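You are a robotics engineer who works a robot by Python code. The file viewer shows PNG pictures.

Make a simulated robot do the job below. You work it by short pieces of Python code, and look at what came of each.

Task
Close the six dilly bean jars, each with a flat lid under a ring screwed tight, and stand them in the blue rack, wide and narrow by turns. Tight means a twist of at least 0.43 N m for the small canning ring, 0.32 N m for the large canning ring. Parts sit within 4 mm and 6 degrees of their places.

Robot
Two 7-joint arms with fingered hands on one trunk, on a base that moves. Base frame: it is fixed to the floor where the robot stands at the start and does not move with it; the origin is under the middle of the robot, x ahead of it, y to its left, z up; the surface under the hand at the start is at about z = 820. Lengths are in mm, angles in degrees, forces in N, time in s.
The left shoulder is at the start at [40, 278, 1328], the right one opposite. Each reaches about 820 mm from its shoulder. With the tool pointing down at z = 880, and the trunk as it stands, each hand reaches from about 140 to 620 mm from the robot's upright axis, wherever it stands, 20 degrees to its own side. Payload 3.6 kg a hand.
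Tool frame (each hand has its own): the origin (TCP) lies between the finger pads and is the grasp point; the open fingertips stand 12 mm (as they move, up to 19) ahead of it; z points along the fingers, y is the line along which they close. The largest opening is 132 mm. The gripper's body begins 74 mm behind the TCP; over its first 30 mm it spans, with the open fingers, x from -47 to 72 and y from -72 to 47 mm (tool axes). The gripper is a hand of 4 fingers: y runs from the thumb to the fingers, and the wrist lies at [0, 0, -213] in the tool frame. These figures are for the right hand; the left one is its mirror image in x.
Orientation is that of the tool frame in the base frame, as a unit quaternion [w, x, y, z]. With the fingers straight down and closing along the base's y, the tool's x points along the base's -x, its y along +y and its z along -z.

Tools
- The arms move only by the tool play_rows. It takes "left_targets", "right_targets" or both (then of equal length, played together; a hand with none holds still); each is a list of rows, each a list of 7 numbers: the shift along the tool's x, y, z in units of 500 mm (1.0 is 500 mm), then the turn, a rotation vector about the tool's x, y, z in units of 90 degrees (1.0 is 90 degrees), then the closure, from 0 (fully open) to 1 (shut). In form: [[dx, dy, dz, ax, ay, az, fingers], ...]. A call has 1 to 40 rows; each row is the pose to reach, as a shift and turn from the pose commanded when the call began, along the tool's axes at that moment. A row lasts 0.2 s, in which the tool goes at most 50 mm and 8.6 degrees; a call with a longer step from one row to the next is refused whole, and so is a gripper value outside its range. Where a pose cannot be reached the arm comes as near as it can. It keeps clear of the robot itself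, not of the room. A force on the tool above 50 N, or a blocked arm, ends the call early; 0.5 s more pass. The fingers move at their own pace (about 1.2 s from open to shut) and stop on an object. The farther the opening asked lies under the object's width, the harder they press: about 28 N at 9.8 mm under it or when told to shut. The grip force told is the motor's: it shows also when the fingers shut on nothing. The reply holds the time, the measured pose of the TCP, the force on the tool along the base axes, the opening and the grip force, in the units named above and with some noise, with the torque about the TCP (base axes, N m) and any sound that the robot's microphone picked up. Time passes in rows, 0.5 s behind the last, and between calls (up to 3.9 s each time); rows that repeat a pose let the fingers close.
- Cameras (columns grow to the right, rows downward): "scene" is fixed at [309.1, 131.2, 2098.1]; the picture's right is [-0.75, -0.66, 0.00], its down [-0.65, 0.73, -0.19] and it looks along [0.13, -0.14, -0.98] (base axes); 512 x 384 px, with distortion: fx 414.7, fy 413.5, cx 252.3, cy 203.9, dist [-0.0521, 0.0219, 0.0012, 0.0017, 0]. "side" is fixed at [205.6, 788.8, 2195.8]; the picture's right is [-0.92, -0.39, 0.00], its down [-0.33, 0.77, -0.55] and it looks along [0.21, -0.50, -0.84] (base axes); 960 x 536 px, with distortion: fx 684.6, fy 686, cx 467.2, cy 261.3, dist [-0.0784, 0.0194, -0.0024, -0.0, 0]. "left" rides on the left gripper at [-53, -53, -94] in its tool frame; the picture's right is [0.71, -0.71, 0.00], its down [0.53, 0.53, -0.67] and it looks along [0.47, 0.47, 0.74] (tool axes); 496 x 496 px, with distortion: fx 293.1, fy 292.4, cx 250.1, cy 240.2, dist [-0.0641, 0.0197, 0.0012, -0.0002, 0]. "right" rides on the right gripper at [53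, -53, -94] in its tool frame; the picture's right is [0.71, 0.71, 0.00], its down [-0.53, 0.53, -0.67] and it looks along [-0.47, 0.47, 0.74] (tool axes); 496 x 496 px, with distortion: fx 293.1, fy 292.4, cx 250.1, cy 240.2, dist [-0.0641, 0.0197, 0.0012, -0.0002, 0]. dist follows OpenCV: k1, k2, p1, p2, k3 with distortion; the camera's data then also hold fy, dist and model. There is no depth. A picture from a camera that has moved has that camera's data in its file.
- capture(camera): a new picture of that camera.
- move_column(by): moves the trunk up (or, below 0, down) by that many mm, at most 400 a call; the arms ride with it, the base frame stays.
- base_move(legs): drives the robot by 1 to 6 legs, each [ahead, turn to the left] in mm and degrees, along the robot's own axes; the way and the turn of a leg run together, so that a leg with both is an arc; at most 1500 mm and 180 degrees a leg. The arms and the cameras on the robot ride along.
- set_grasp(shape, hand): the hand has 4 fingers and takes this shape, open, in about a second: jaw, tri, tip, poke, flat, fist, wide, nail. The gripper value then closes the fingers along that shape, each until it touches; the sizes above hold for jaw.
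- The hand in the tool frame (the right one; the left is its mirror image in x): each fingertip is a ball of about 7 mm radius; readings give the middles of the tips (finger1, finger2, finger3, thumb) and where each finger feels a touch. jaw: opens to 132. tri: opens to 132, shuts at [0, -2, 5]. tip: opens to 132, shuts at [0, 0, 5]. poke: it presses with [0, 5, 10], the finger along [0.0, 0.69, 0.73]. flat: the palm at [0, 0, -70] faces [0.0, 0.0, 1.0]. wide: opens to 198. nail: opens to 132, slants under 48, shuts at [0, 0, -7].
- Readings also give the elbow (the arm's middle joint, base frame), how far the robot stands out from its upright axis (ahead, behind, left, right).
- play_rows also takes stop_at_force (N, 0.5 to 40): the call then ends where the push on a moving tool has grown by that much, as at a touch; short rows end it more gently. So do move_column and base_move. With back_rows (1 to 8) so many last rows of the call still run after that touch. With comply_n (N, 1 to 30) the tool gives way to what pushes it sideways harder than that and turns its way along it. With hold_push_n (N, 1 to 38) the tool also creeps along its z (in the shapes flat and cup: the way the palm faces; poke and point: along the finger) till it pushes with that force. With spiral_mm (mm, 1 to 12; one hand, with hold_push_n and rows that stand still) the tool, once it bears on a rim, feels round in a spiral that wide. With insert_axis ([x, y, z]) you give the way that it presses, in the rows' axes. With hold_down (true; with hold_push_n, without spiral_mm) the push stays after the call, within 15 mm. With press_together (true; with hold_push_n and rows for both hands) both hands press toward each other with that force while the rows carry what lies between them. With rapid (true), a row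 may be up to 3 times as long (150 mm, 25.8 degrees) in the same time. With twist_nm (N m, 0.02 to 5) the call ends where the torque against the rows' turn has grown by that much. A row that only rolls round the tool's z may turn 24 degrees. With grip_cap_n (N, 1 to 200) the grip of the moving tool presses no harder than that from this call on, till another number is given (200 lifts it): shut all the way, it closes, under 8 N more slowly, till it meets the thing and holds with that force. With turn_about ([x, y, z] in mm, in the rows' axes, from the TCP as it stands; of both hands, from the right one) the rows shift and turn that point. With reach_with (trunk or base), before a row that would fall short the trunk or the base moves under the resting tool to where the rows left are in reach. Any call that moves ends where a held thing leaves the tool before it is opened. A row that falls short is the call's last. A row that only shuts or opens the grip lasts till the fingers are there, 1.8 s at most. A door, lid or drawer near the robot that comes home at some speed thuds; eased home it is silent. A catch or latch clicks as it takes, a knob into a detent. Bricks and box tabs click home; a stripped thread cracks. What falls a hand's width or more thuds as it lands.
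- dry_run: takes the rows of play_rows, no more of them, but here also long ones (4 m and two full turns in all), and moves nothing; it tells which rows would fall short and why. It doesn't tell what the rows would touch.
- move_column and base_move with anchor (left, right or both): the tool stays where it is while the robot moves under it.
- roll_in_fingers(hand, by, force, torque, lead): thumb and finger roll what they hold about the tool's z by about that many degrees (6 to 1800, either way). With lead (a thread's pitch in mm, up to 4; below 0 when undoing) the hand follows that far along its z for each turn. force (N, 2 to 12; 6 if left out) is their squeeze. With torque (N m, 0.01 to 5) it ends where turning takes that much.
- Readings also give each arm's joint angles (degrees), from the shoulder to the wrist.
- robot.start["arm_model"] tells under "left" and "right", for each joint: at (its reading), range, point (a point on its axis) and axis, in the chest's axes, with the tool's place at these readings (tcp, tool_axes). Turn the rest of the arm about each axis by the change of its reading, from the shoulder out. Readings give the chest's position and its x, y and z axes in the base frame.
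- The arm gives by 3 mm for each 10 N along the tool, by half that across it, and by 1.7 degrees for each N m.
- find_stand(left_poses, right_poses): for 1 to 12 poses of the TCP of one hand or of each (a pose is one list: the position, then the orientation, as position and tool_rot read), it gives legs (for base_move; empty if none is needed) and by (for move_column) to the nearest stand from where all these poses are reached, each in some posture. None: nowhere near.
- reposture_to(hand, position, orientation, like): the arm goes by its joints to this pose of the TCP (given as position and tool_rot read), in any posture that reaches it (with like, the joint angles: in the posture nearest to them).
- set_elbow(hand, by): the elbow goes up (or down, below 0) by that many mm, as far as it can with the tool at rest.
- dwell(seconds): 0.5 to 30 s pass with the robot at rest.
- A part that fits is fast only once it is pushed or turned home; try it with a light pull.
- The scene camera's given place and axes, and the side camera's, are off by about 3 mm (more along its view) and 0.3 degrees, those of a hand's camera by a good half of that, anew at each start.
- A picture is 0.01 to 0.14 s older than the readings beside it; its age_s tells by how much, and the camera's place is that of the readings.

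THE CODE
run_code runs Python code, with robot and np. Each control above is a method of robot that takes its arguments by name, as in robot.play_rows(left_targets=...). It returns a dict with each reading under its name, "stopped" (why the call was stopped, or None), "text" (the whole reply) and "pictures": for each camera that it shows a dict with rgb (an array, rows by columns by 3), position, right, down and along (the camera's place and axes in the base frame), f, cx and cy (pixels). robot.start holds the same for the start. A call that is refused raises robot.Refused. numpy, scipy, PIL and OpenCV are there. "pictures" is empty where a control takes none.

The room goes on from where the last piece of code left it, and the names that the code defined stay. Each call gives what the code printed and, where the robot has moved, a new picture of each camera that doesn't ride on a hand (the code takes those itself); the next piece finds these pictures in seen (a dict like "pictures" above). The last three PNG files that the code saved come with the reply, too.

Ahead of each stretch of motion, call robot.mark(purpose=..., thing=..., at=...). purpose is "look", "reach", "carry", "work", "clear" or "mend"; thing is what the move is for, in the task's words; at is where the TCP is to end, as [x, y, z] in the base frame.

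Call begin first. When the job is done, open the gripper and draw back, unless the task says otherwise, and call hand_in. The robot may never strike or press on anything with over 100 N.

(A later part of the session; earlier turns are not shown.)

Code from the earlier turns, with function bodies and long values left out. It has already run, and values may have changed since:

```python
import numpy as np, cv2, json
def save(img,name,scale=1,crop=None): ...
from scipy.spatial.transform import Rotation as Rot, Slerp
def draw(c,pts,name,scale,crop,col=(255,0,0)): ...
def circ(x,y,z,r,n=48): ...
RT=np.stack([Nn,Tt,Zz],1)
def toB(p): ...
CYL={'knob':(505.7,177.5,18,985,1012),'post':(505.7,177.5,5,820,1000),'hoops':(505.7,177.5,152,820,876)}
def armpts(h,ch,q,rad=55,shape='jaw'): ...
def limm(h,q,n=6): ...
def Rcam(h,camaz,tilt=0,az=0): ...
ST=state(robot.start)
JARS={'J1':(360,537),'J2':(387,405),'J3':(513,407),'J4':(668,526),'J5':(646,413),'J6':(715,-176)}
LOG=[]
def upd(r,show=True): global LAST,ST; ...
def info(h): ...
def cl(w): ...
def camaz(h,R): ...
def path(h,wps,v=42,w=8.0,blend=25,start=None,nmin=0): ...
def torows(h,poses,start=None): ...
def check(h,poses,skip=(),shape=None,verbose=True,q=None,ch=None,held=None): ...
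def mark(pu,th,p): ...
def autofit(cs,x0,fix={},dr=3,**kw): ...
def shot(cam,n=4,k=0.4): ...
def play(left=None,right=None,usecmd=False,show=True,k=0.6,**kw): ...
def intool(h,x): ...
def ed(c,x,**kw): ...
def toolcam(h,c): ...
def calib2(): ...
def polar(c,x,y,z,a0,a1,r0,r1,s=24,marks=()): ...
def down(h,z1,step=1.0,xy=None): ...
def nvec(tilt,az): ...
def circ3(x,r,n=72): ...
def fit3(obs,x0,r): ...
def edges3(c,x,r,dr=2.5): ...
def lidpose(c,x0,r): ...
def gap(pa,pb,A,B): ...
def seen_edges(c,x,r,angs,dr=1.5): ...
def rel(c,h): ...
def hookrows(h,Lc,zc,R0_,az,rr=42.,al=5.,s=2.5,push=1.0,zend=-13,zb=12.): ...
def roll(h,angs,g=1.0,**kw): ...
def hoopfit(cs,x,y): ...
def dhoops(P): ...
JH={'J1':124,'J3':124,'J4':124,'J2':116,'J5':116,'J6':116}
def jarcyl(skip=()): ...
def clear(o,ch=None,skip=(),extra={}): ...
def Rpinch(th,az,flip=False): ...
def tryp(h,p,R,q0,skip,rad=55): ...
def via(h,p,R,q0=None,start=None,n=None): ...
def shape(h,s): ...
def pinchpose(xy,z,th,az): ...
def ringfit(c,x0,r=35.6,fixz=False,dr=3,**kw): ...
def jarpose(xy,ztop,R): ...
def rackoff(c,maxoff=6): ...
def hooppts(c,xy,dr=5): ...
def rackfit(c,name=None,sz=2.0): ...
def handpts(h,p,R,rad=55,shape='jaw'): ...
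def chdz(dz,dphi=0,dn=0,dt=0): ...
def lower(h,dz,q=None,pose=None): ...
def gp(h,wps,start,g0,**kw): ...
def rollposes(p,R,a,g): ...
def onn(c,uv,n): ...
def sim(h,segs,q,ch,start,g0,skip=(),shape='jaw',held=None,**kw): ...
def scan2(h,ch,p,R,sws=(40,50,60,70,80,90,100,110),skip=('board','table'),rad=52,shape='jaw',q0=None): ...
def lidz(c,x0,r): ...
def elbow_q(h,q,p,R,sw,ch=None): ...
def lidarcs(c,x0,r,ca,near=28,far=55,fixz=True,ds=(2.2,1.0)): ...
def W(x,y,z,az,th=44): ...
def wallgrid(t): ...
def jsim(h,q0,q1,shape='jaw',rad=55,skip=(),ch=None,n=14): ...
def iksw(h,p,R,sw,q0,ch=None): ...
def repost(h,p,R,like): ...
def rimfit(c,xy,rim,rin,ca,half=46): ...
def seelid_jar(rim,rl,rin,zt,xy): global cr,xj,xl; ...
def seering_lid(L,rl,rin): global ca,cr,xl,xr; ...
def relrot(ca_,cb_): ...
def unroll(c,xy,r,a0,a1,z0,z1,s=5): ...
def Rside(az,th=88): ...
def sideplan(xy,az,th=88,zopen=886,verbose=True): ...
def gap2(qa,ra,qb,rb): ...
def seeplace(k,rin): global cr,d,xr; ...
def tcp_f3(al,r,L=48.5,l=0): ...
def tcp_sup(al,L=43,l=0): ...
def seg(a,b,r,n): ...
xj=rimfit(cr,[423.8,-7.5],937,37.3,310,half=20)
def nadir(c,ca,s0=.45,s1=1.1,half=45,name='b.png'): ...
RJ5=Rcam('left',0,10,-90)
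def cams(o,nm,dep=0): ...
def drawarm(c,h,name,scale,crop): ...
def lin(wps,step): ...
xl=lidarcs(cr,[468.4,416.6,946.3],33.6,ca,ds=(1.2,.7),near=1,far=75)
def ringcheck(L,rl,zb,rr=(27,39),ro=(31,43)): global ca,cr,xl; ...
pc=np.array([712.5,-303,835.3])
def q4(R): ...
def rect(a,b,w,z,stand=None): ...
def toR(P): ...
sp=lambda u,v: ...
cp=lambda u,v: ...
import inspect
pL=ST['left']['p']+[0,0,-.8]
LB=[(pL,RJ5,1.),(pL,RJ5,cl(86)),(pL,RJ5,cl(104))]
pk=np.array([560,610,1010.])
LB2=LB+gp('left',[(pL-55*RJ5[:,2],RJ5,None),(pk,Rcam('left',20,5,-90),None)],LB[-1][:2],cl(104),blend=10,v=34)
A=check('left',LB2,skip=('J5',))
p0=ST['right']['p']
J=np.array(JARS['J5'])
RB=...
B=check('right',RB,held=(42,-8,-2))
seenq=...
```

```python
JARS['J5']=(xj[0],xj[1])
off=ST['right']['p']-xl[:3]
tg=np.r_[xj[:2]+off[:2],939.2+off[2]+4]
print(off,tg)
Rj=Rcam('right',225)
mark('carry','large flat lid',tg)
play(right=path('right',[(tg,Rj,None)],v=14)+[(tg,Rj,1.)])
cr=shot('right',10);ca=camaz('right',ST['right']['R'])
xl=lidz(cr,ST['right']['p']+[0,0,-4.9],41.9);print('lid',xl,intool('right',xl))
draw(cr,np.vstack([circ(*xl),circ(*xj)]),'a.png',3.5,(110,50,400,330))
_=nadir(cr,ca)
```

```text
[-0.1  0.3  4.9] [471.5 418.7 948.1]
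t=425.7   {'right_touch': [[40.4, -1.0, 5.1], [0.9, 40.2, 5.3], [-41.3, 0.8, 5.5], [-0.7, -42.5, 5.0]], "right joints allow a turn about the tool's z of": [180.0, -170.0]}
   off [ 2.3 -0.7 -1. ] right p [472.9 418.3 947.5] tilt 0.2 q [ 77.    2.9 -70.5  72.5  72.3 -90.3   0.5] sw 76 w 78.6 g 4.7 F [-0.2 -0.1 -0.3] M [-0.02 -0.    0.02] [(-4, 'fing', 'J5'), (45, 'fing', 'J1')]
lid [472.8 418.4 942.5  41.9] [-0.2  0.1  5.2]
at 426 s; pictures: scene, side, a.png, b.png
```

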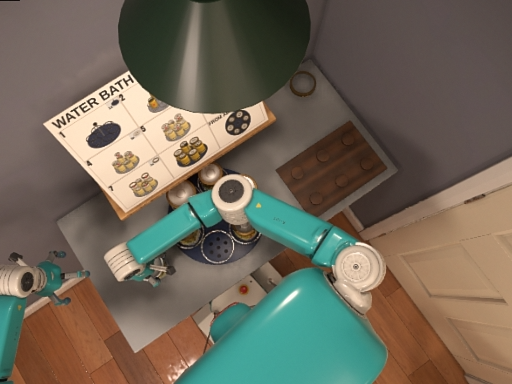

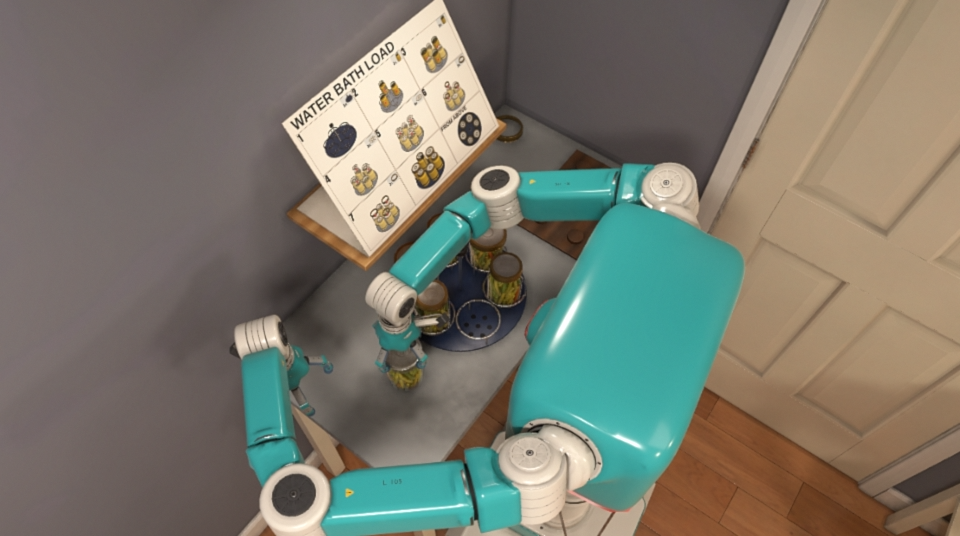

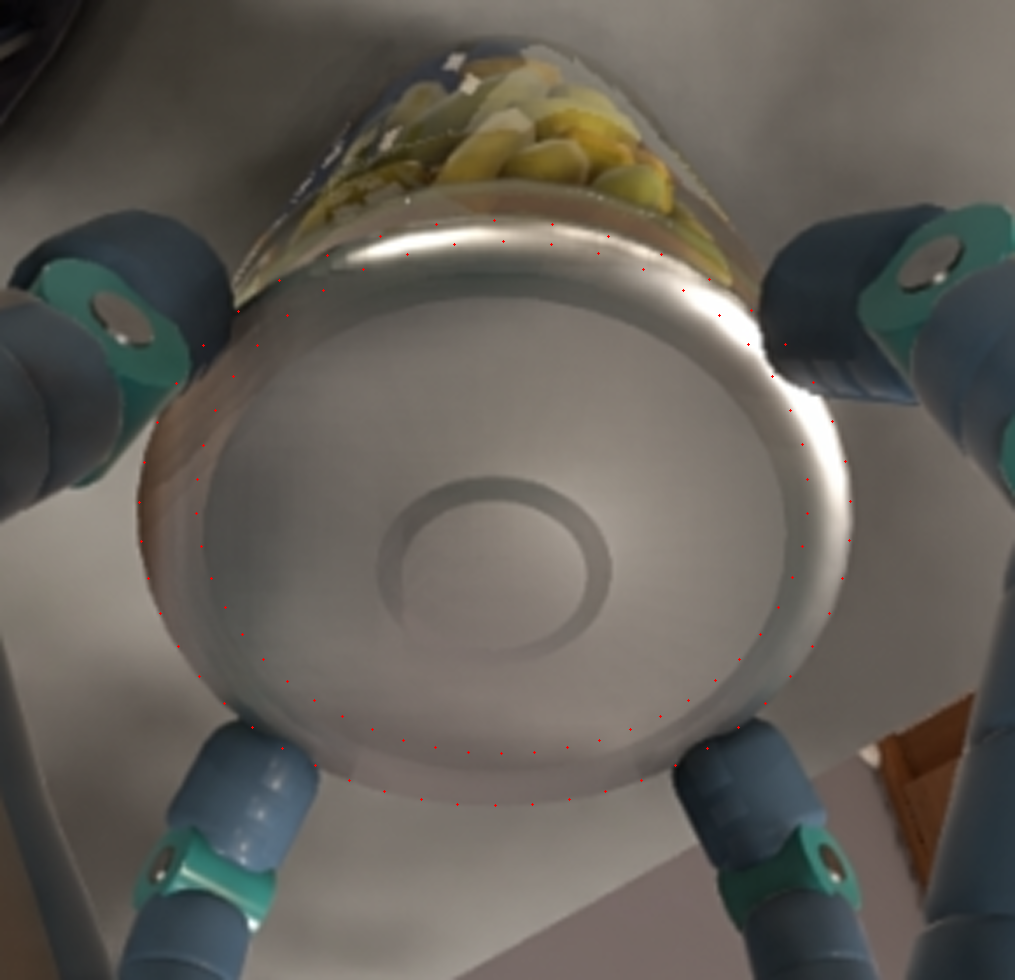

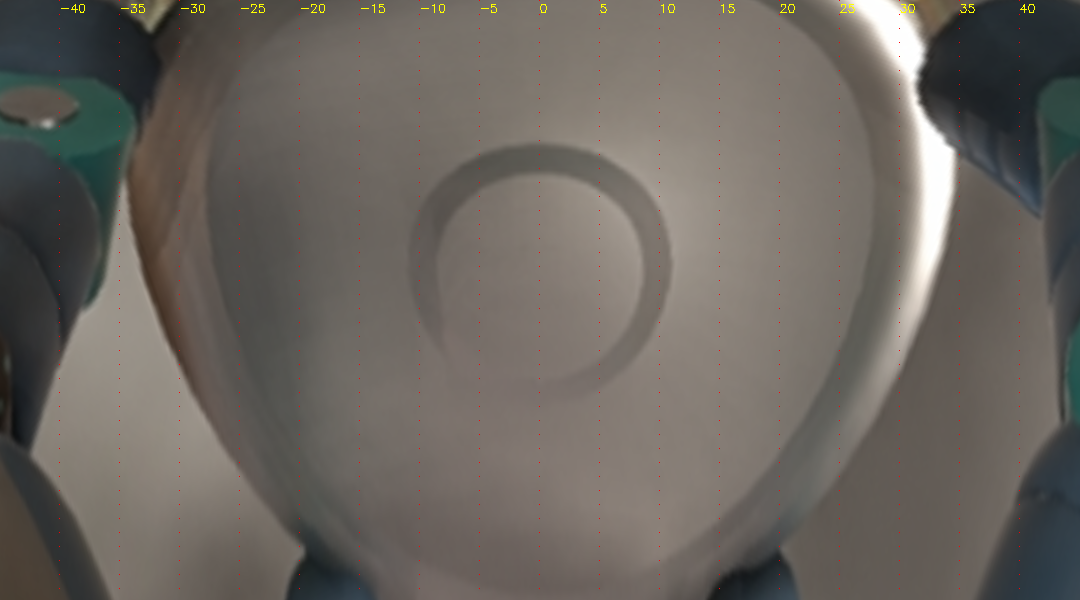

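```python
im=nadir(cr,ca,.1,.9,name='b.png')
save(polar(cr,xl[0],xl[1],937,ca+180-70,ca+180+70,30,48),'c.png')
print(ST['right']['pm'],ST['right']['p'],cr['position'])
```

```text
[473.8 418.  947.1] [472.6 418.3 947.6] [ 420.5  366.2 1041.3]
at 426 s; pictures: b.png, c.png
```

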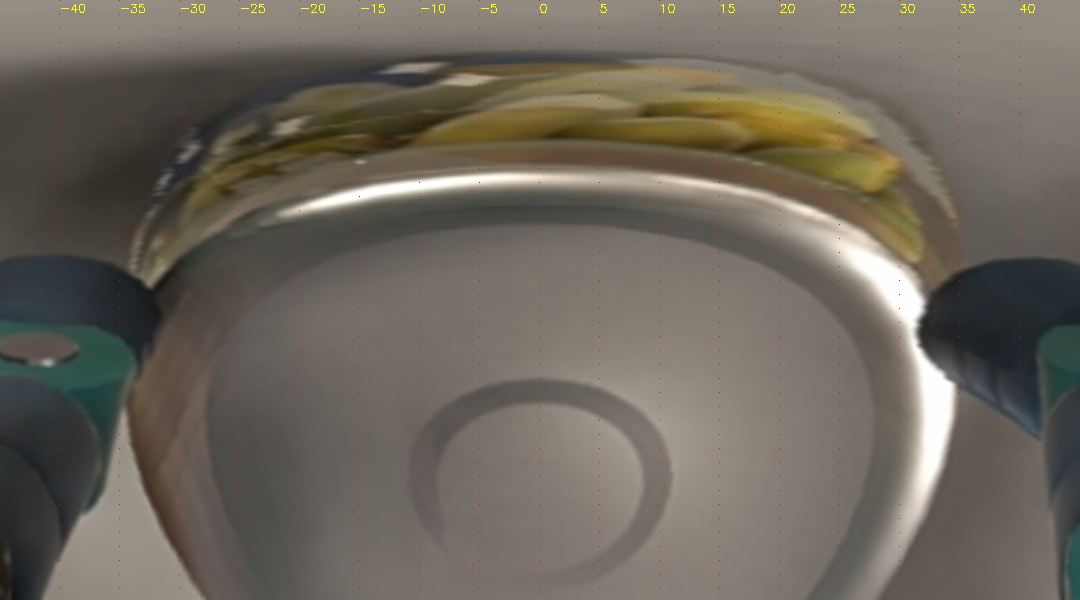

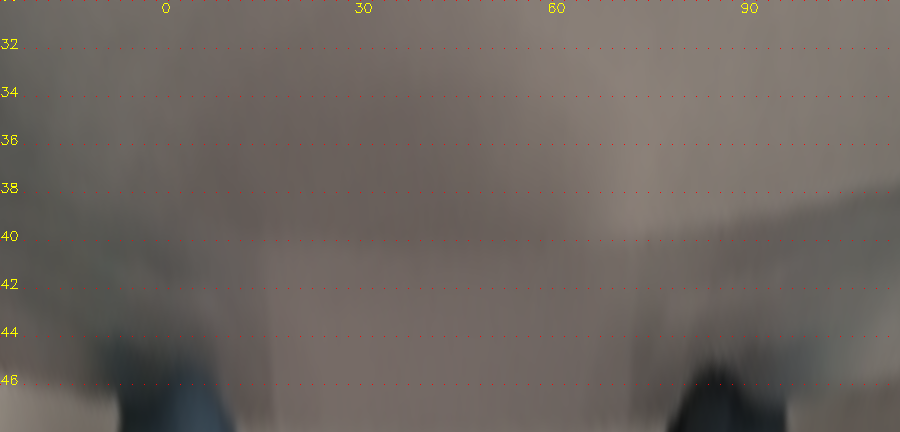

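```python
save(polar(cr,xl[0],xl[1],937,ca-70,ca+70,34,50,s=30),'c.png')
```

```text
at 426 s; pictures: c.png
```

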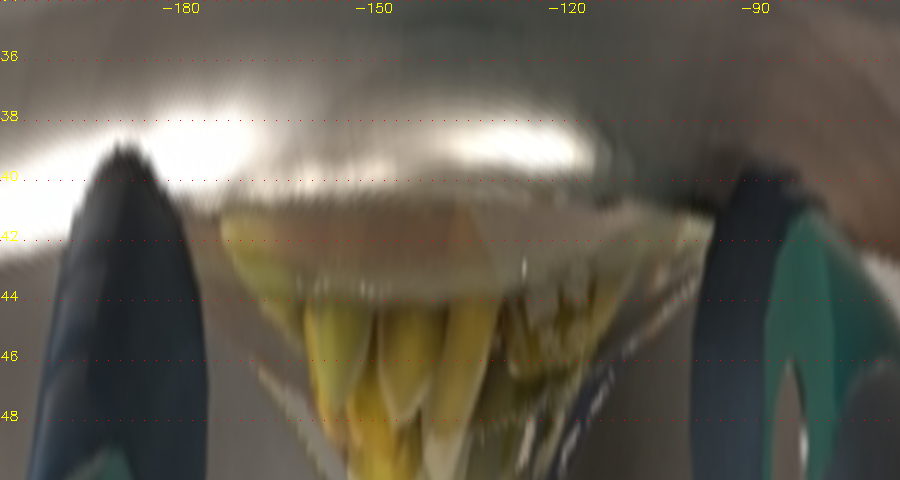

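```python
p=ST['right']['p'];tg=p+[-1.3,0,-3.2]
mark('carry','large flat lid',tg)
play(right=[(p+[-1.3,0,-1.2],Rj,1.),(p+[-1.3,0,-2.4],Rj,1.),(tg,Rj,1.)])
cr=shot('right',10);ca=camaz('right',ST['right']['R'])
xl=lidz(cr,ST['right']['p']+[0,0,-4.9],41.9);print('lid',xl,intool('right',xl))
im=nadir(cr,ca,.1,.9,name='b.png')
save(polar(cr,xl[0],xl[1],937,ca-70,ca+70,34,50,s=30),'c.png')
```

```text
t=426.8   {'right_touch': [[40.5, -0.6, 5.5], [1.3, 39.9, 4.2], [-40.7, 0.0, 5.1], [-1.8, -41.4, 5.2]], "right joints allow a turn about the tool's z of": [180.0, -170.0]}
   off [-1.6 -0.8 -0.2] right p [470.3 417.8 944.3] tilt 0.1 q [ 76.6   2.8 -70.8  72.9  72.  -90.    0.3] sw 76 w 78.6 g 4.9 F [ 0.4  0.5 -0.1] M [ 0.04 -0.02  0.  ] [(-7, 'fing', 'J5'), (45, 'fing', 'J1')]
lid [470.7 417.7 939.6  41.9] [-0.2 -0.2  4.7]
at 427 s; pictures: scene, side, b.png, c.png
```

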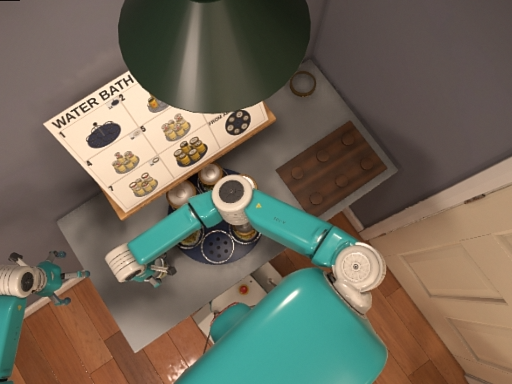

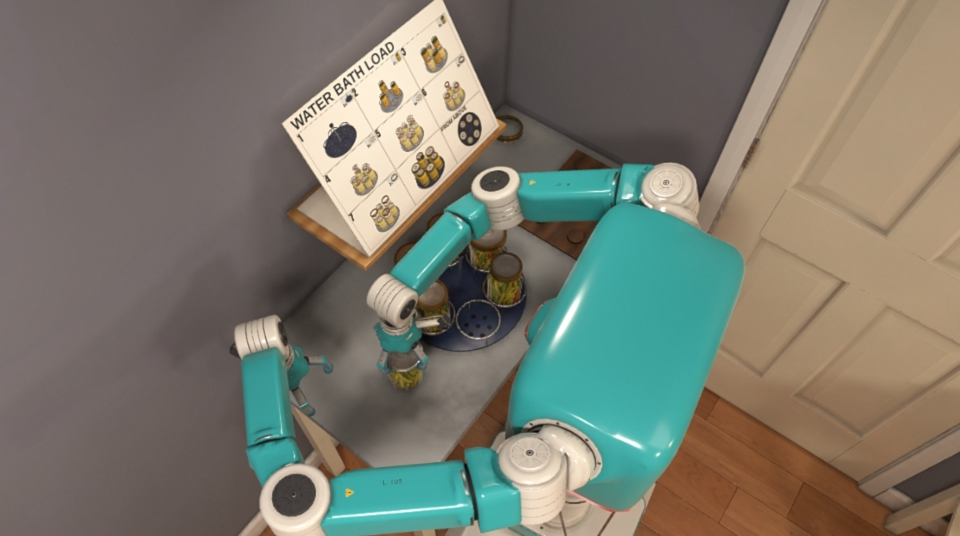

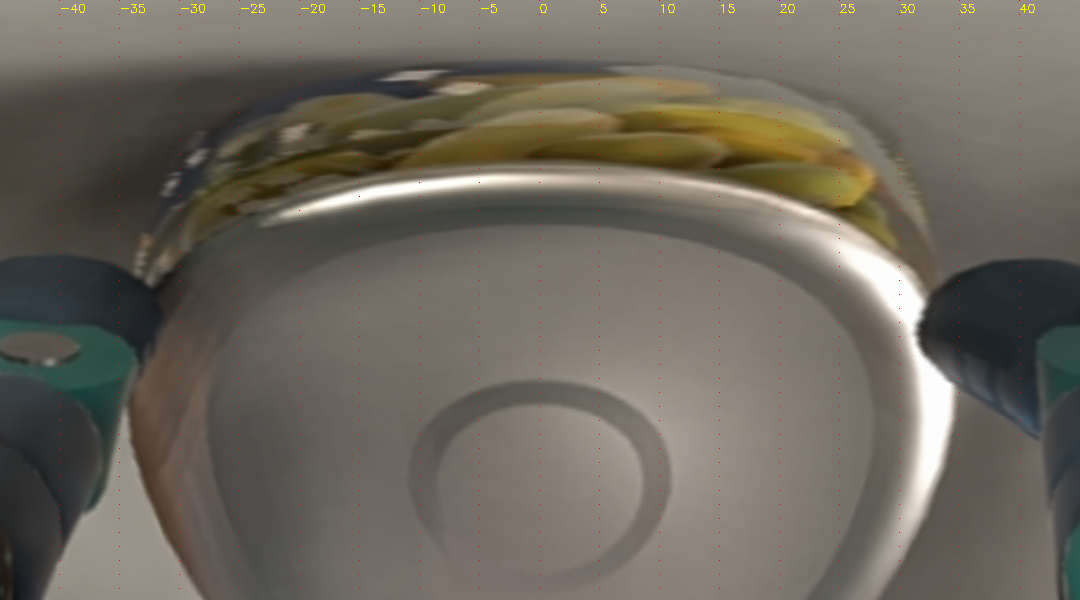

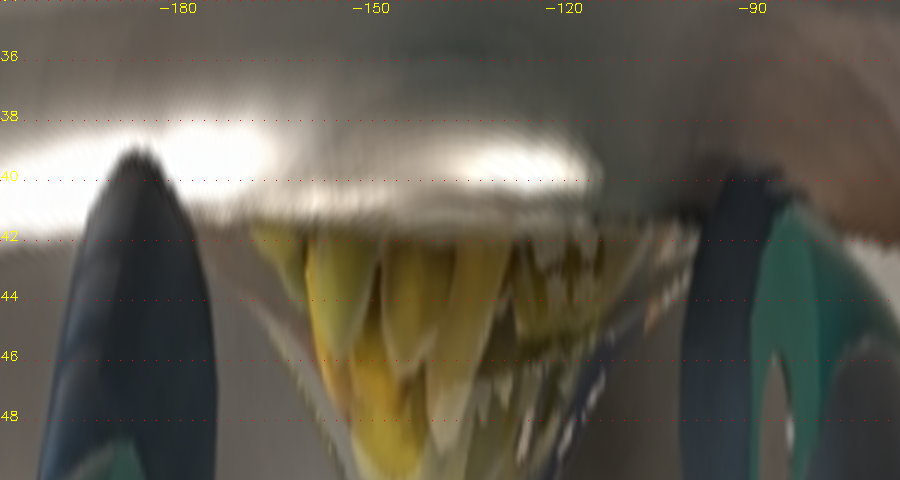

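```python
p=ST['right']['p']+[.3,.2,-.3];R=ST['right']['R']
mark('clear','large flat lid',p+[0,0,28])
play(right=[(p,R,cl(83)),(p,R,cl(89)),(p,R,cl(97)),(p+[0,0,8],R,cl(102)),(p+[0,0,20],R,cl(102)),(p+[0,0,28],R,cl(102))])
cr=shot('right',10);ca=camaz('right',ST['right']['R'])
xl=lidz(cr,np.r_[xl[:2],939.2],41.9);print('lid',xl)
draw(cr,np.vstack([circ(*xl)]),'a.png',3.5,(110,50,400,330))
im=nadir(cr,ca,.1,.9,name='b.png')
```

```text
t=429.4   {"right joints allow a turn about the tool's z of": [180.0, -170.0]}
   off [-0.4  0.6 -1. ] right p [470.6 418.4 971.5] tilt 0.0 q [ 78.8   3.5 -68.6  74.2  73.7 -92.5   1. ] sw 76 w 100.1 g 0.1 F [-0.1 -0.2  0.5] M [ 0.02 -0.04  0.03] [(21, 'fing', 'J5'), (43, 'fing', 'J1')]
lid [470.5 418.1 939.3  41.9]
at 429 s; pictures: scene, side, a.png, b.png
```

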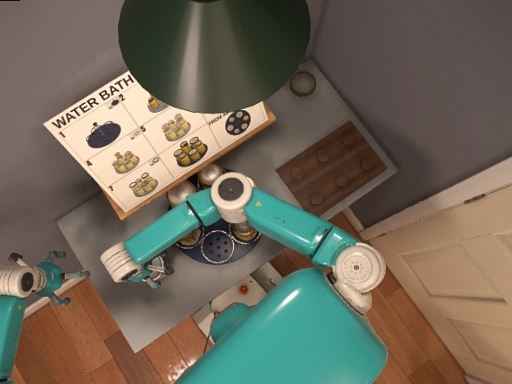

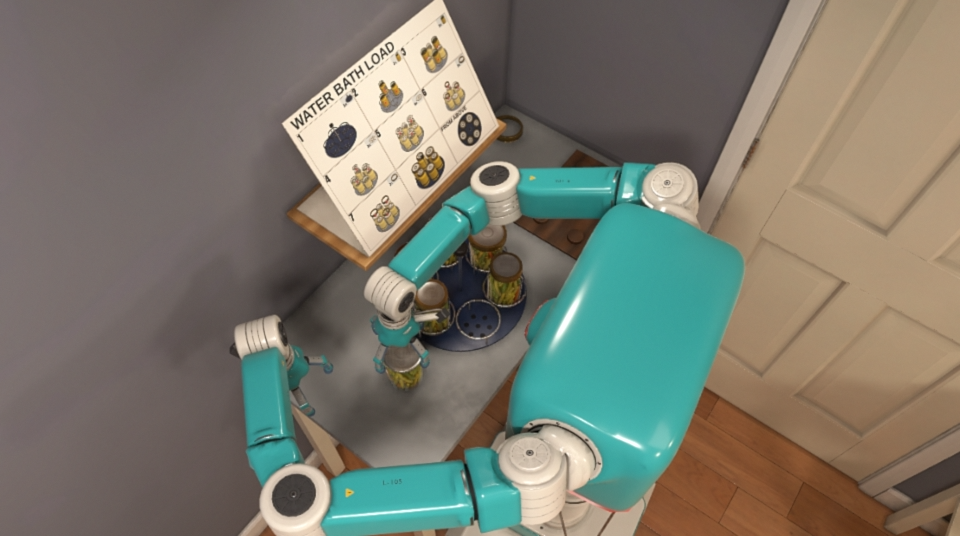

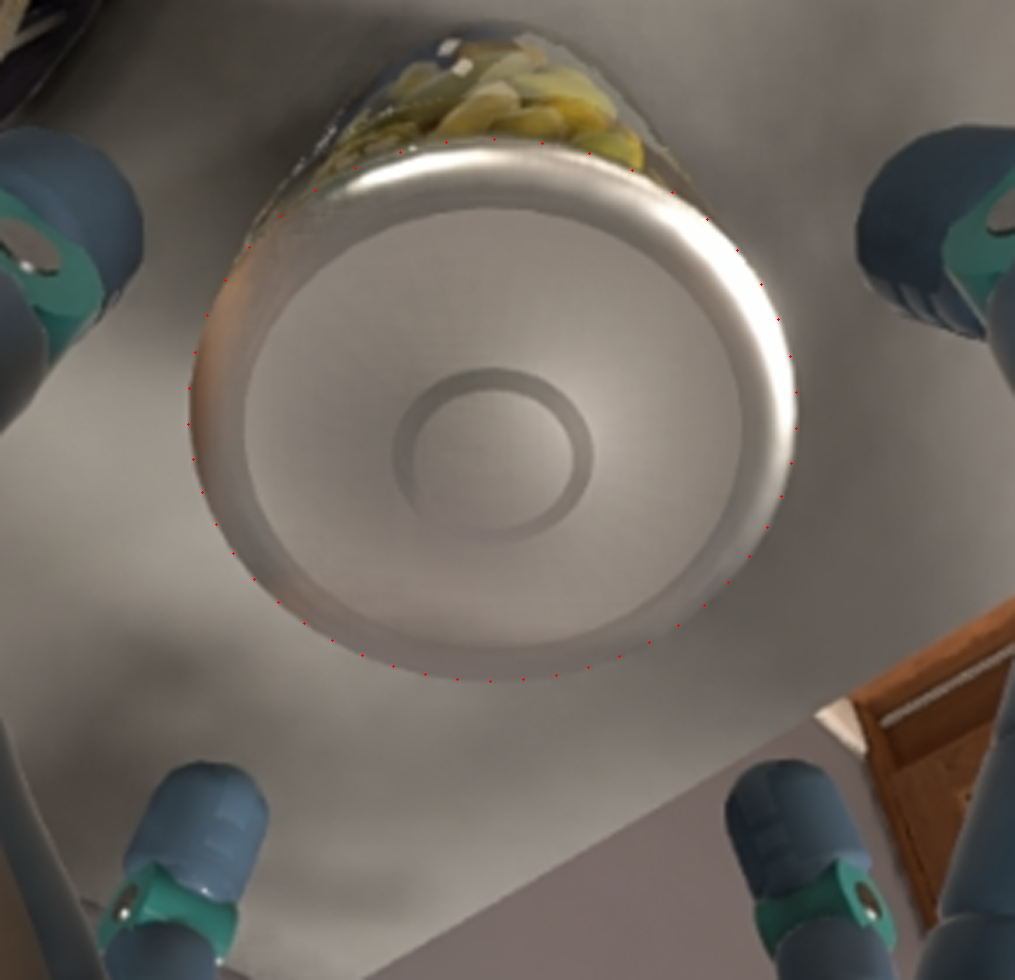

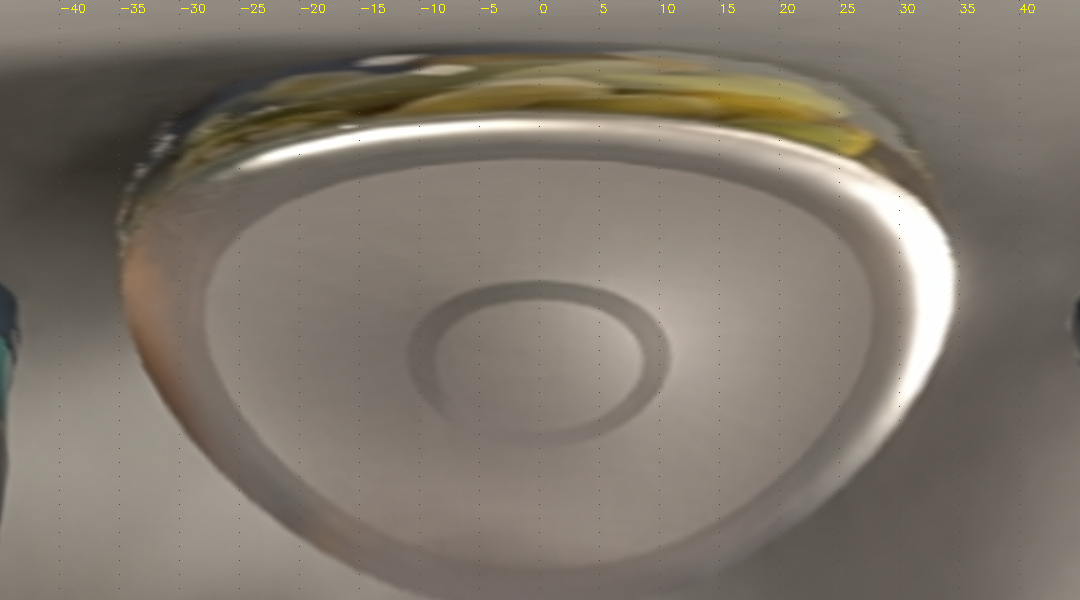

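```python
L5=np.r_[xl[:2],939.2];JARS['J5']=(471.3,418.0);JH['J5']=118
pm=np.array([600,-220,900.])
RB=path('right',[([462,405,990],Rcam('right',224),None),([420,325,994],Rcam('right',218),None),([402,175,990],Rcam('right',208),None),([414,50,986],Rcam('right',200),None),([432,-40,975],Rcam('right',192),None),([510,-165,925],Rcam('right',184),None),(pm,Rcam('right',180),None)],v=42,blend=22)
B=check('right',RB)
print(pc,CYL['rcorner'])
ch2=chdz(0,24,28*np.cos(np.radians(32.15)),28*np.sin(np.radians(32.15)));print(ch2)
```

```text
right 20 rows; end q [ 39.5  77.3 -54.3  76.3  87.5 -71.9 -30.5] sw 100 lim 3 err 0.000 [(16, ('fing', 'J4'), 9), (22, ('fing', 'knob'), 6), (23, ('fing', 'J1'), 4), (25, ('fing', 'J5'), 0), (25, ('fing', 'J6'), 11)]
[ 712.5 -303.   835.3] (713, -303.5, 44, 820, 839)
(array([ 115.3,  292.9, 1241.5]), array([[ 0.8, -0.5,  0. ],
       [ 0.5,  0.8,  0. ],
       [-0. , -0. ,  1. ]]))
at 429 s; pictures: none, as the robot has not moved
```

```python
q=B[-1][0];Rk=Rcam('right',180)
steps=[(0,a,0) for a in (6,12,18,24)]+[(0,24,x) for x in (14,28)]
for dz,a,x in steps:
    ch_=chdz(dz,a,x*np.cos(np.radians(32.15)),x*np.sin(np.radians(32.15)))
    pr=check('right',[(pm,Rk,cl(102))],q=q,ch=ch_);q=pr[-1][0]
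    o=armpts('left',ch_,ST['left']['q'],60,'jaw');print('   left',[(round(a_),b_,c_) for a_,b_,c_ in clear(o,ch_,extra=jarcyl(()))[:3]])
P_,pr=sim('right',[([700,-295,880],None,None),([712.5,-303,872],None,None),([712.5,-303,835.3],None,None)],q,ch_,(pm,Rk),cl(102),skip=('rcorner',),v=30)
for (qq,e),(p,R,g) in zip(pr,P_): print(np.round(p),np.round(qq))
```

```text
right 1 rows; end q [ 29.4  87.4 -52.4  82.6  93.1 -65.4 -29.2] sw 109 lim 50 err 0.000 [(61, ('fing', 'rcorner'), 0), (66, ('fing', 'table'), 0), (70, ('elbow', 'wallR'), 0), (70, ('fing', 'board'), 0), (74, ('fore0', 'wallR'), 0)]
   left [(147, 'fing', 'J5'), (169, 'cam', 'wallB'), (180, 'fing', 'table')]
right 1 rows; end q [ 18.1  97.3 -51.8  87.4 101.1 -56.  -30. ] sw 122 lim 50 err 0.000 [(61, ('fing', 'rcorner'), 0), (66, ('fing', 'table'), 0), (70, ('fing', 'board'), 0), (72, ('elbow', 'wallR'), 0), (80, ('fore0', 'wallR'), 0)]
   left [(183, 'fing', 'J5'), (184, 'fing', 'table'), (216, 'cam', 'wallB')]
right 1 rows; end q [  6.5 106.5 -53.9  91.  112.9 -44.3 -34.7] sw 137 lim 40 err 0.000 [(61, ('fing', 'rcorner'), 0), (66, ('fing', 'table'), 0), (70, ('fing', 'board'), 0), (92, ('elbow', 'wallR'), 0), (98, ('fore0', 'wallR'), 0)]
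   left [(193, 'fing', 'table'), (222, 'fing', 'J5'), (268, 'cam', 'wallB')]
right 1 rows; end q [ -1.8 113.7 -60.9  93.5 130.6 -32.8 -46.4] sw 154 lim 33 err 0.000 [(61, ('fing', 'rcorner'), 0), (66, ('fing', 'table'), 0), (70, ('fing', 'board'), 0), (105, ('fore', 'shelf'), 0), (105, ('wrist', 'shelf'), 0)]
   left [(207, 'fing', 'table'), (262, 'fing', 'J5'), (275, 'elbow', 'chest')]
right 1 rows; end q [ -2.7 115.  -63.   94.7 134.1 -30.5 -50. ] sw 157 lim 30 err 0.000 [(61, ('fing', 'rcorner'), 0), (66, ('fing', 'table'), 0), (70, ('fing', 'board'), 0), (104, ('fore', 'shelf'), 0), (104, ('wrist', 'shelf'), 0)]
   left [(211, 'fing', 'table'), (266, 'fing', 'J5'), (275, 'elbow', 'chest')]
right 1 rows; end q [ -3.2 116.1 -65.3  95.8 137.9 -28.4 -54.1] sw 160 lim 26 err 0.000 [(61, ('fing', 'rcorner'), 0), (66, ('fing', 'table'), 0), (70, ('fing', 'board'), 0), (102, ('wrist', 'shelf'), 0), (103, ('fore', 'shelf'), 0)]
   left [(214, 'fing', 'table'), (271, 'fing', 'J5'), (275, 'elbow', 'chest')]
right 8 rows; end q [ 15.5  79.1 -60.2  26.9 128.5 -61.7 -74.4] sw 133 lim 25 err 0.000 [(1, ('fing', 'table'), 7), (18, ('fing', 'wallB'), 7), (21, ('wrist', 'wallB'), 7), (23, ('body', 'wallB'), 7), (37, ('fing', 'wallR'), 7)]
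[ 609. -227.  898.] [ -3. 115. -65.  92. 138. -31. -55.]
[ 628. -241.  894.] [ -1. 111. -64.  85. 138. -35. -57.]
[ 648. -256.  890.] [  0. 107. -63.  77. 138. -40. -59.]
[ 669. -272.  886.] [  2. 102. -61.  67. 136. -46. -62.]
[ 689. -287.  879.] [  6.  96. -60.  56. 134. -52. -64.]
[ 706. -298.  864.] [ 11.  88. -60.  42. 131. -58. -69.]
[ 711. -302.  845.] [ 14.  82. -60.  32. 129. -60. -72.]
[ 712. -303.  835.] [ 15.  79. -60.  27. 129. -62. -74.]
at 429 s; pictures: none, as the robot has not moved
```

```python
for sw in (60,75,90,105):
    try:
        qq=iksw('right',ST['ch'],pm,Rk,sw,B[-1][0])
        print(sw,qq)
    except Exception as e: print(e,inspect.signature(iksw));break
mark('reach','large canning ring',[712.5,-303,835.3])
play(right=RB)
```

```text
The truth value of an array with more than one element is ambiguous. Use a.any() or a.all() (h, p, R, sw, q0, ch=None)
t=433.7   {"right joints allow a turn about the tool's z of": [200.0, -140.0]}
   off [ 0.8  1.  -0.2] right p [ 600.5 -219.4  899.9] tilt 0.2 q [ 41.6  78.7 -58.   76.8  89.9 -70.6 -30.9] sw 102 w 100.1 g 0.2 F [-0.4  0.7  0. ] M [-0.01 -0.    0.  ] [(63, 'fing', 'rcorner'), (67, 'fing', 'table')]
at 434 s; pictures: scene, side
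```

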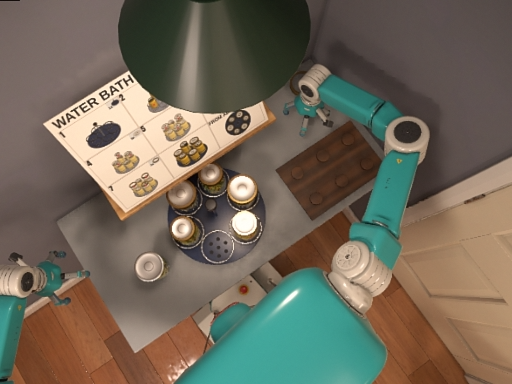

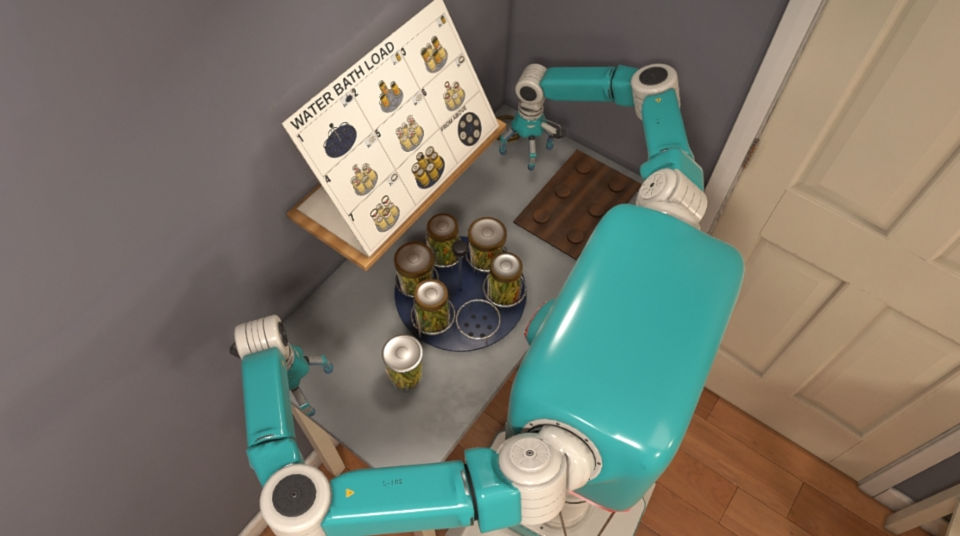

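```python
cr=shot('right',8)
xr,n_,e=autofit([cr],[712.5,-303,837,37.0],{3:37.0,2:837},ch='rb',sign=1,dr=5);print(xr,n_,e)
draw(cr,np.vstack([circ(*xr)]),'a.png',2)
P_=path('right',[([712.5,-303,872],None,None),([712.5,-303,835.3],None,None)],v=40)
print(robot.dry_run(right_targets=torows('right',P_))['text'])
qq=Rot.from_matrix(RT@Rk).as_quat();qq=[qq[3],*qq[:3]]
print(robot.find_stand(right_poses=[[*map(float,toB([712.5,-303,835.3])),*map(float,qq)]]))
```

```text
[ 716.4 -304.   837.    37. ] [32] 0.4
Traceback (most recent call last):
  File "code270", line 3, in <module>
    draw(cr,np.vstack([circ(*xr)]),'a.png',2)
    ~~~~^^^^^^^^^^^^^^^^^^^^^^^^^^^^^^^^^^^^^
TypeError: draw() missing 1 required positional argument: 'crop'
at 434 s; pictures: none, as the robot has not moved
```

```python
draw(cr,np.vstack([circ(*xr)]),'a.png',2,(0,0,496,496))
P_=path('right',[([712.5,-303,872],None,None),([712.5,-303,835.3],None,None)],v=40)
print(robot.dry_run(right_targets=torows('right',P_))['text'])
qq=Rot.from_matrix(RT@Rk).as_quat();qq=[qq[3],*qq[:3]]
print(robot.find_stand(right_poses=[[*map(float,toB([712.5,-303,835.3])),*map(float,qq)]]))
print({k:v for k,v in LAST.items() if 'stand' in k or 'reach' in k or 'robot' in k or 'elbow' in k})
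```

```text
right hand would fall short: row 4, 5, 6 (row 4: the arm is stretched; short by 25.0 mm and 0.0 degrees; the last pose is in reach with the trunk moved by -300.0 mm; with reach_with the robot looks for a place from which the rows are in reach)
right fingertips at the last pose, as now bent (base frame): [[586.0, -417.0, 829.0], [665.0, -438.0, 829.0], [646.0, -517.0, 829.0], [566.0, -497.0, 829.0]]
{'stopped': None, 'text': 'legs: [[0.0, -63.4], [167.7, 0.0], [0.0, 63.4]]\nby: -100.0', 'legs': [[0.0, -63.4], [167.7, 0.0], [0.0, 63.4]], 'by': -100.0, 'pictures': {}}
{'left_elbow': [493.1, 678.2, 1256.9], 'right_elbow': [258.2, -333.0, 1211.3], 'robot x, y, heading': [154.4, 245.9, -5.9], 'stands out': [618.0, 259.0, 534.0, 633.0]}
at 434 s; pictures: scene, side, a.png
```

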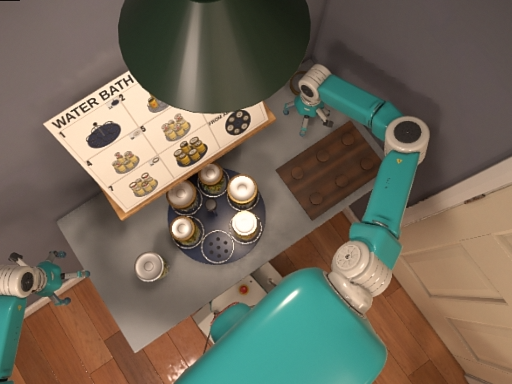

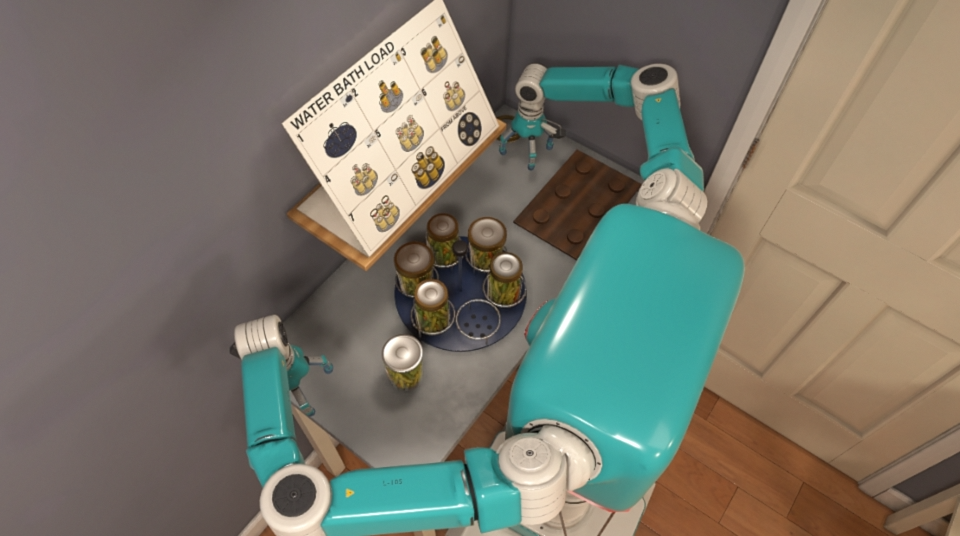

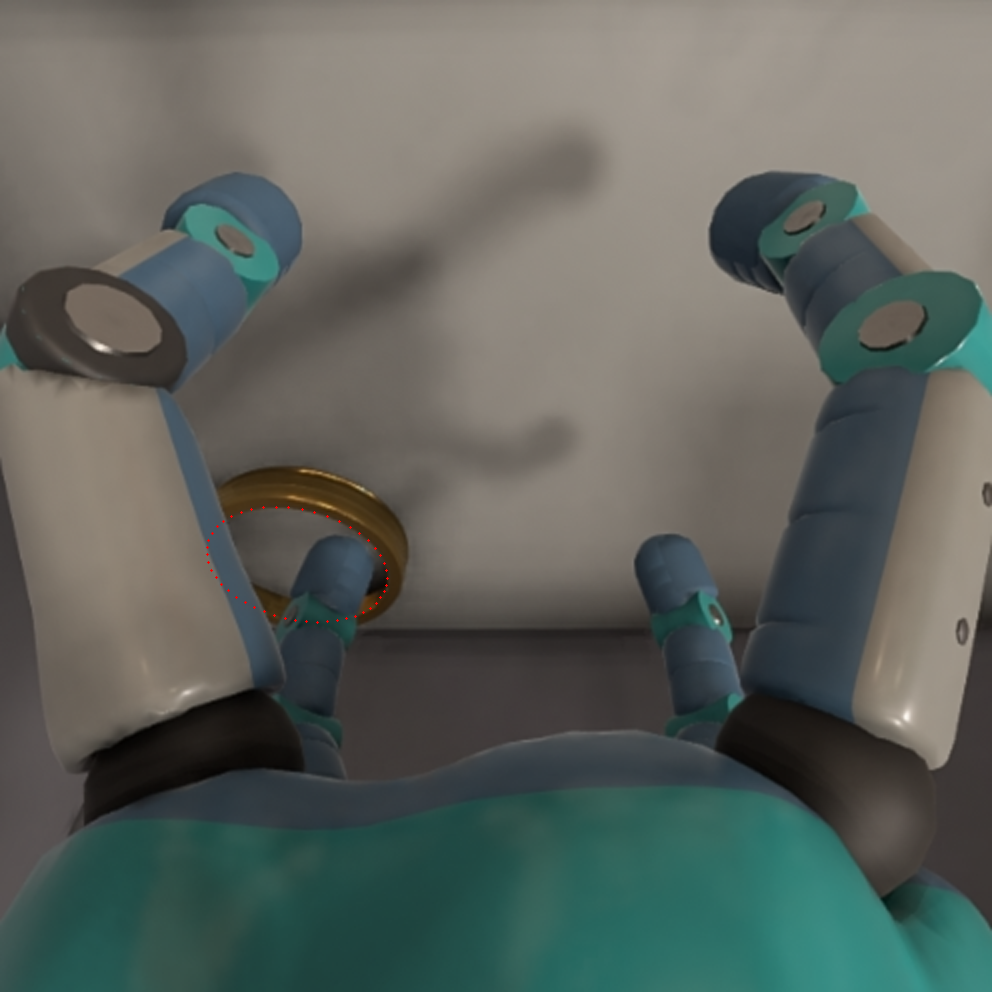

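```python
mark('reach','large canning ring',[712.5,-303,835.3])
ST0=ST
r=upd(robot.base_move(legs=[[0,24],[28,0]],anchor='right'))
print(r['text'][:400]);print(ST['stand']);info('right');info('left')
```

```text
t=439.1   {}
clock: 439.1
left_position: [587.4, 657.8, 1009.3]
left_tool_rot: [-0.02, -0.604, 0.796, -0.037]
left_ft_force: [-0.3, 0.7, 0.9]
left_moment: [0.0, 0.04, -0.01]
left_gripper_width: 103.9
left_grasp_force: 0.1
left_shape: jaw
left_fingertips: [[-58.5, -0.5, 5.0], [-0.1, 57.4, 5.4], [58.6, -0.6, 5.2], [0.3, -58.7, 4.4]]
left_joint angles: [75.4, 59.0, -74.6, 87.6, -84.9, 80.0, 9.8]
left_elbow: [316.
(np.float64(119.48024852474492), np.float64(273.0753013592866), 31.650000000000002, -68.69999999999982)
right p [ 596.3 -222.6  899.7] tilt 0.2 q [  6.8 116.9 -73.3 100.7 129.7 -27.4 -46.2] sw 158 w 100.1 g 0.2 F [-0.7  0.1  0. ] M [-0.   -0.03  0.  ] [(65, 'fing', 'rcorner'), (67, 'fing', 'table')]
left p [ 410.1  780.7 1009.3] tilt 4.8 q [ 75.4  59.  -74.6  87.6 -84.9  80.    9.8] sw 96 w 103.9 g 0.1 F [-0.5  0.6  0.9] M [-0.01  0.04 -0.01] [(214, 'fing', 'table'), (268, 'fing', 'J5')]
at 439 s; pictures: scene, side
```

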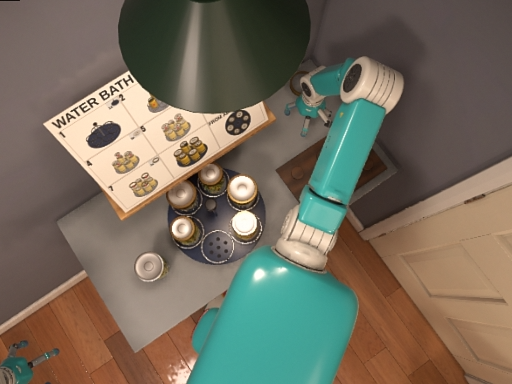

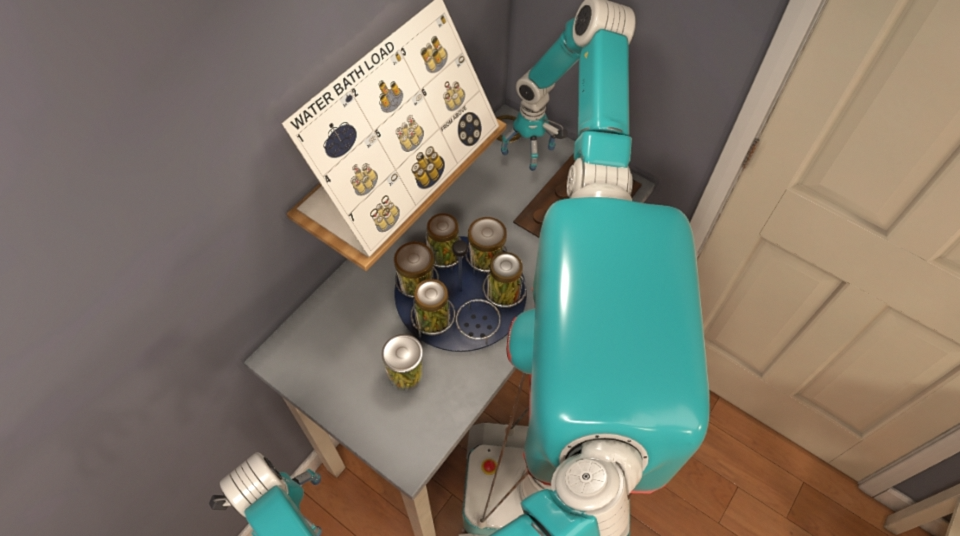

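```python
cr=shot('right',8)
xr,n_,e=autofit([cr],[712.5,-303,837,37.0],{3:37.0,2:837},ch='rb',sign=1,dr=5);print(xr,n_,e)
ph=np.array([712,-303,874.])
P_=path('right',[(ph,Rk,None)],v=32)
pr=check('right',P_+gp('right',[([713,-303,835.3],None,None)],(ph,Rk),cl(102)),skip=('rcorner',))
print(robot.dry_run(right_targets=torows('right',P_+gp('right',[([713,-303,835.3],None,None)],(ph,Rk),cl(102))))['text'])
```

```text
[ 714.6 -304.8  837.    37. ] [38] 0.9
right 9 rows; end q [ 16.8  84.8 -69.1  40.5 133.3 -54.7 -68.8] sw 140 lim 29 err 0.000 [(1, ('fing', 'table'), 8), (18, ('fing', 'wallB'), 8), (22, ('wrist', 'wallB'), 8), (23, ('body', 'wallB'), 8), (37, ('fing', 'wallR'), 6)]
every row is in reach
right fingertips at the last pose, as now bent (base frame): [[589.0, -417.0, 830.0], [668.0, -437.0, 830.0], [649.0, -516.0, 830.0], [569.0, -496.0, 830.0]]
at 439 s; pictures: scene, side
```

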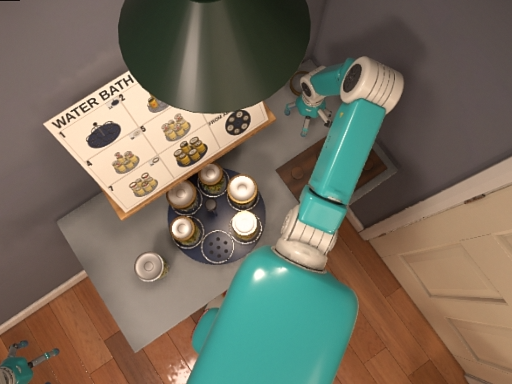

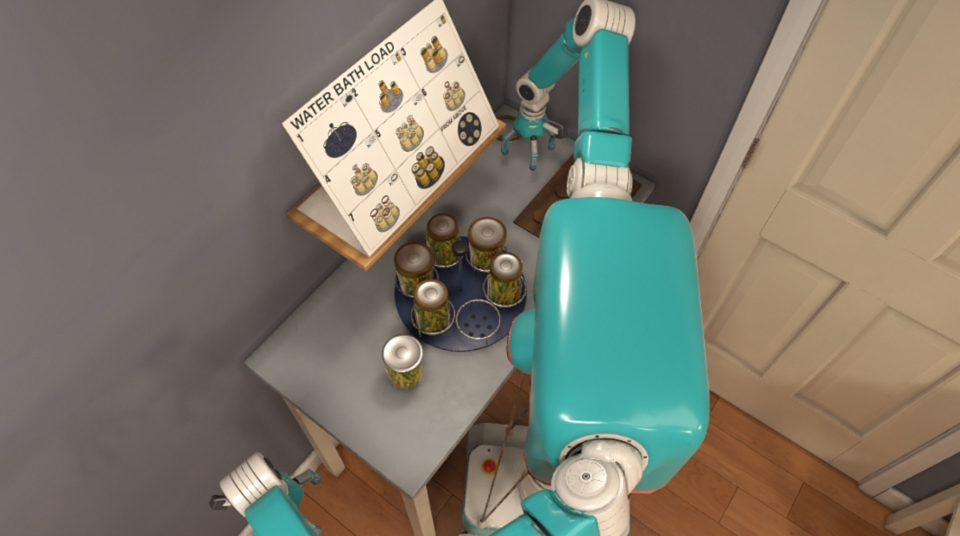

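```python
ph=np.array([709,-301.5,874.])
play(right=path('right',[(ph,Rk,None)],v=32))
cr=shot('right',8)
xr,n_,e=autofit([cr],[713,-304,837,37.0],{3:37.0},ch='rb',sign=1,dr=4);print(xr,n_,e)
draw(cr,np.vstack([circ(*xr),np.array([[781,t,822] for t in range(-400,-200,10)])]),'a.png',2,(0,0,496,496))
```

```text
t=440.7   {"right joints allow a turn about the tool's z of": [240.0, -110.0]}
   off [ 0.1  0.6 -1.1] right p [ 709.  -301.1  873.3] tilt 0.2 q [ 15.   93.1 -67.9  50.9 133.9 -54.1 -65.5] sw 142 w 100.1 g 0.0 F [-0.7  0.   0.5] M [-0.02  0.   -0.01] [(22, 'fing', 'wallB'), (24, 'fing', 'rcorner')]
[ 716.8 -304.7  833.6   37. ] [44] 0.4
at 441 s; pictures: scene, side, a.png
```

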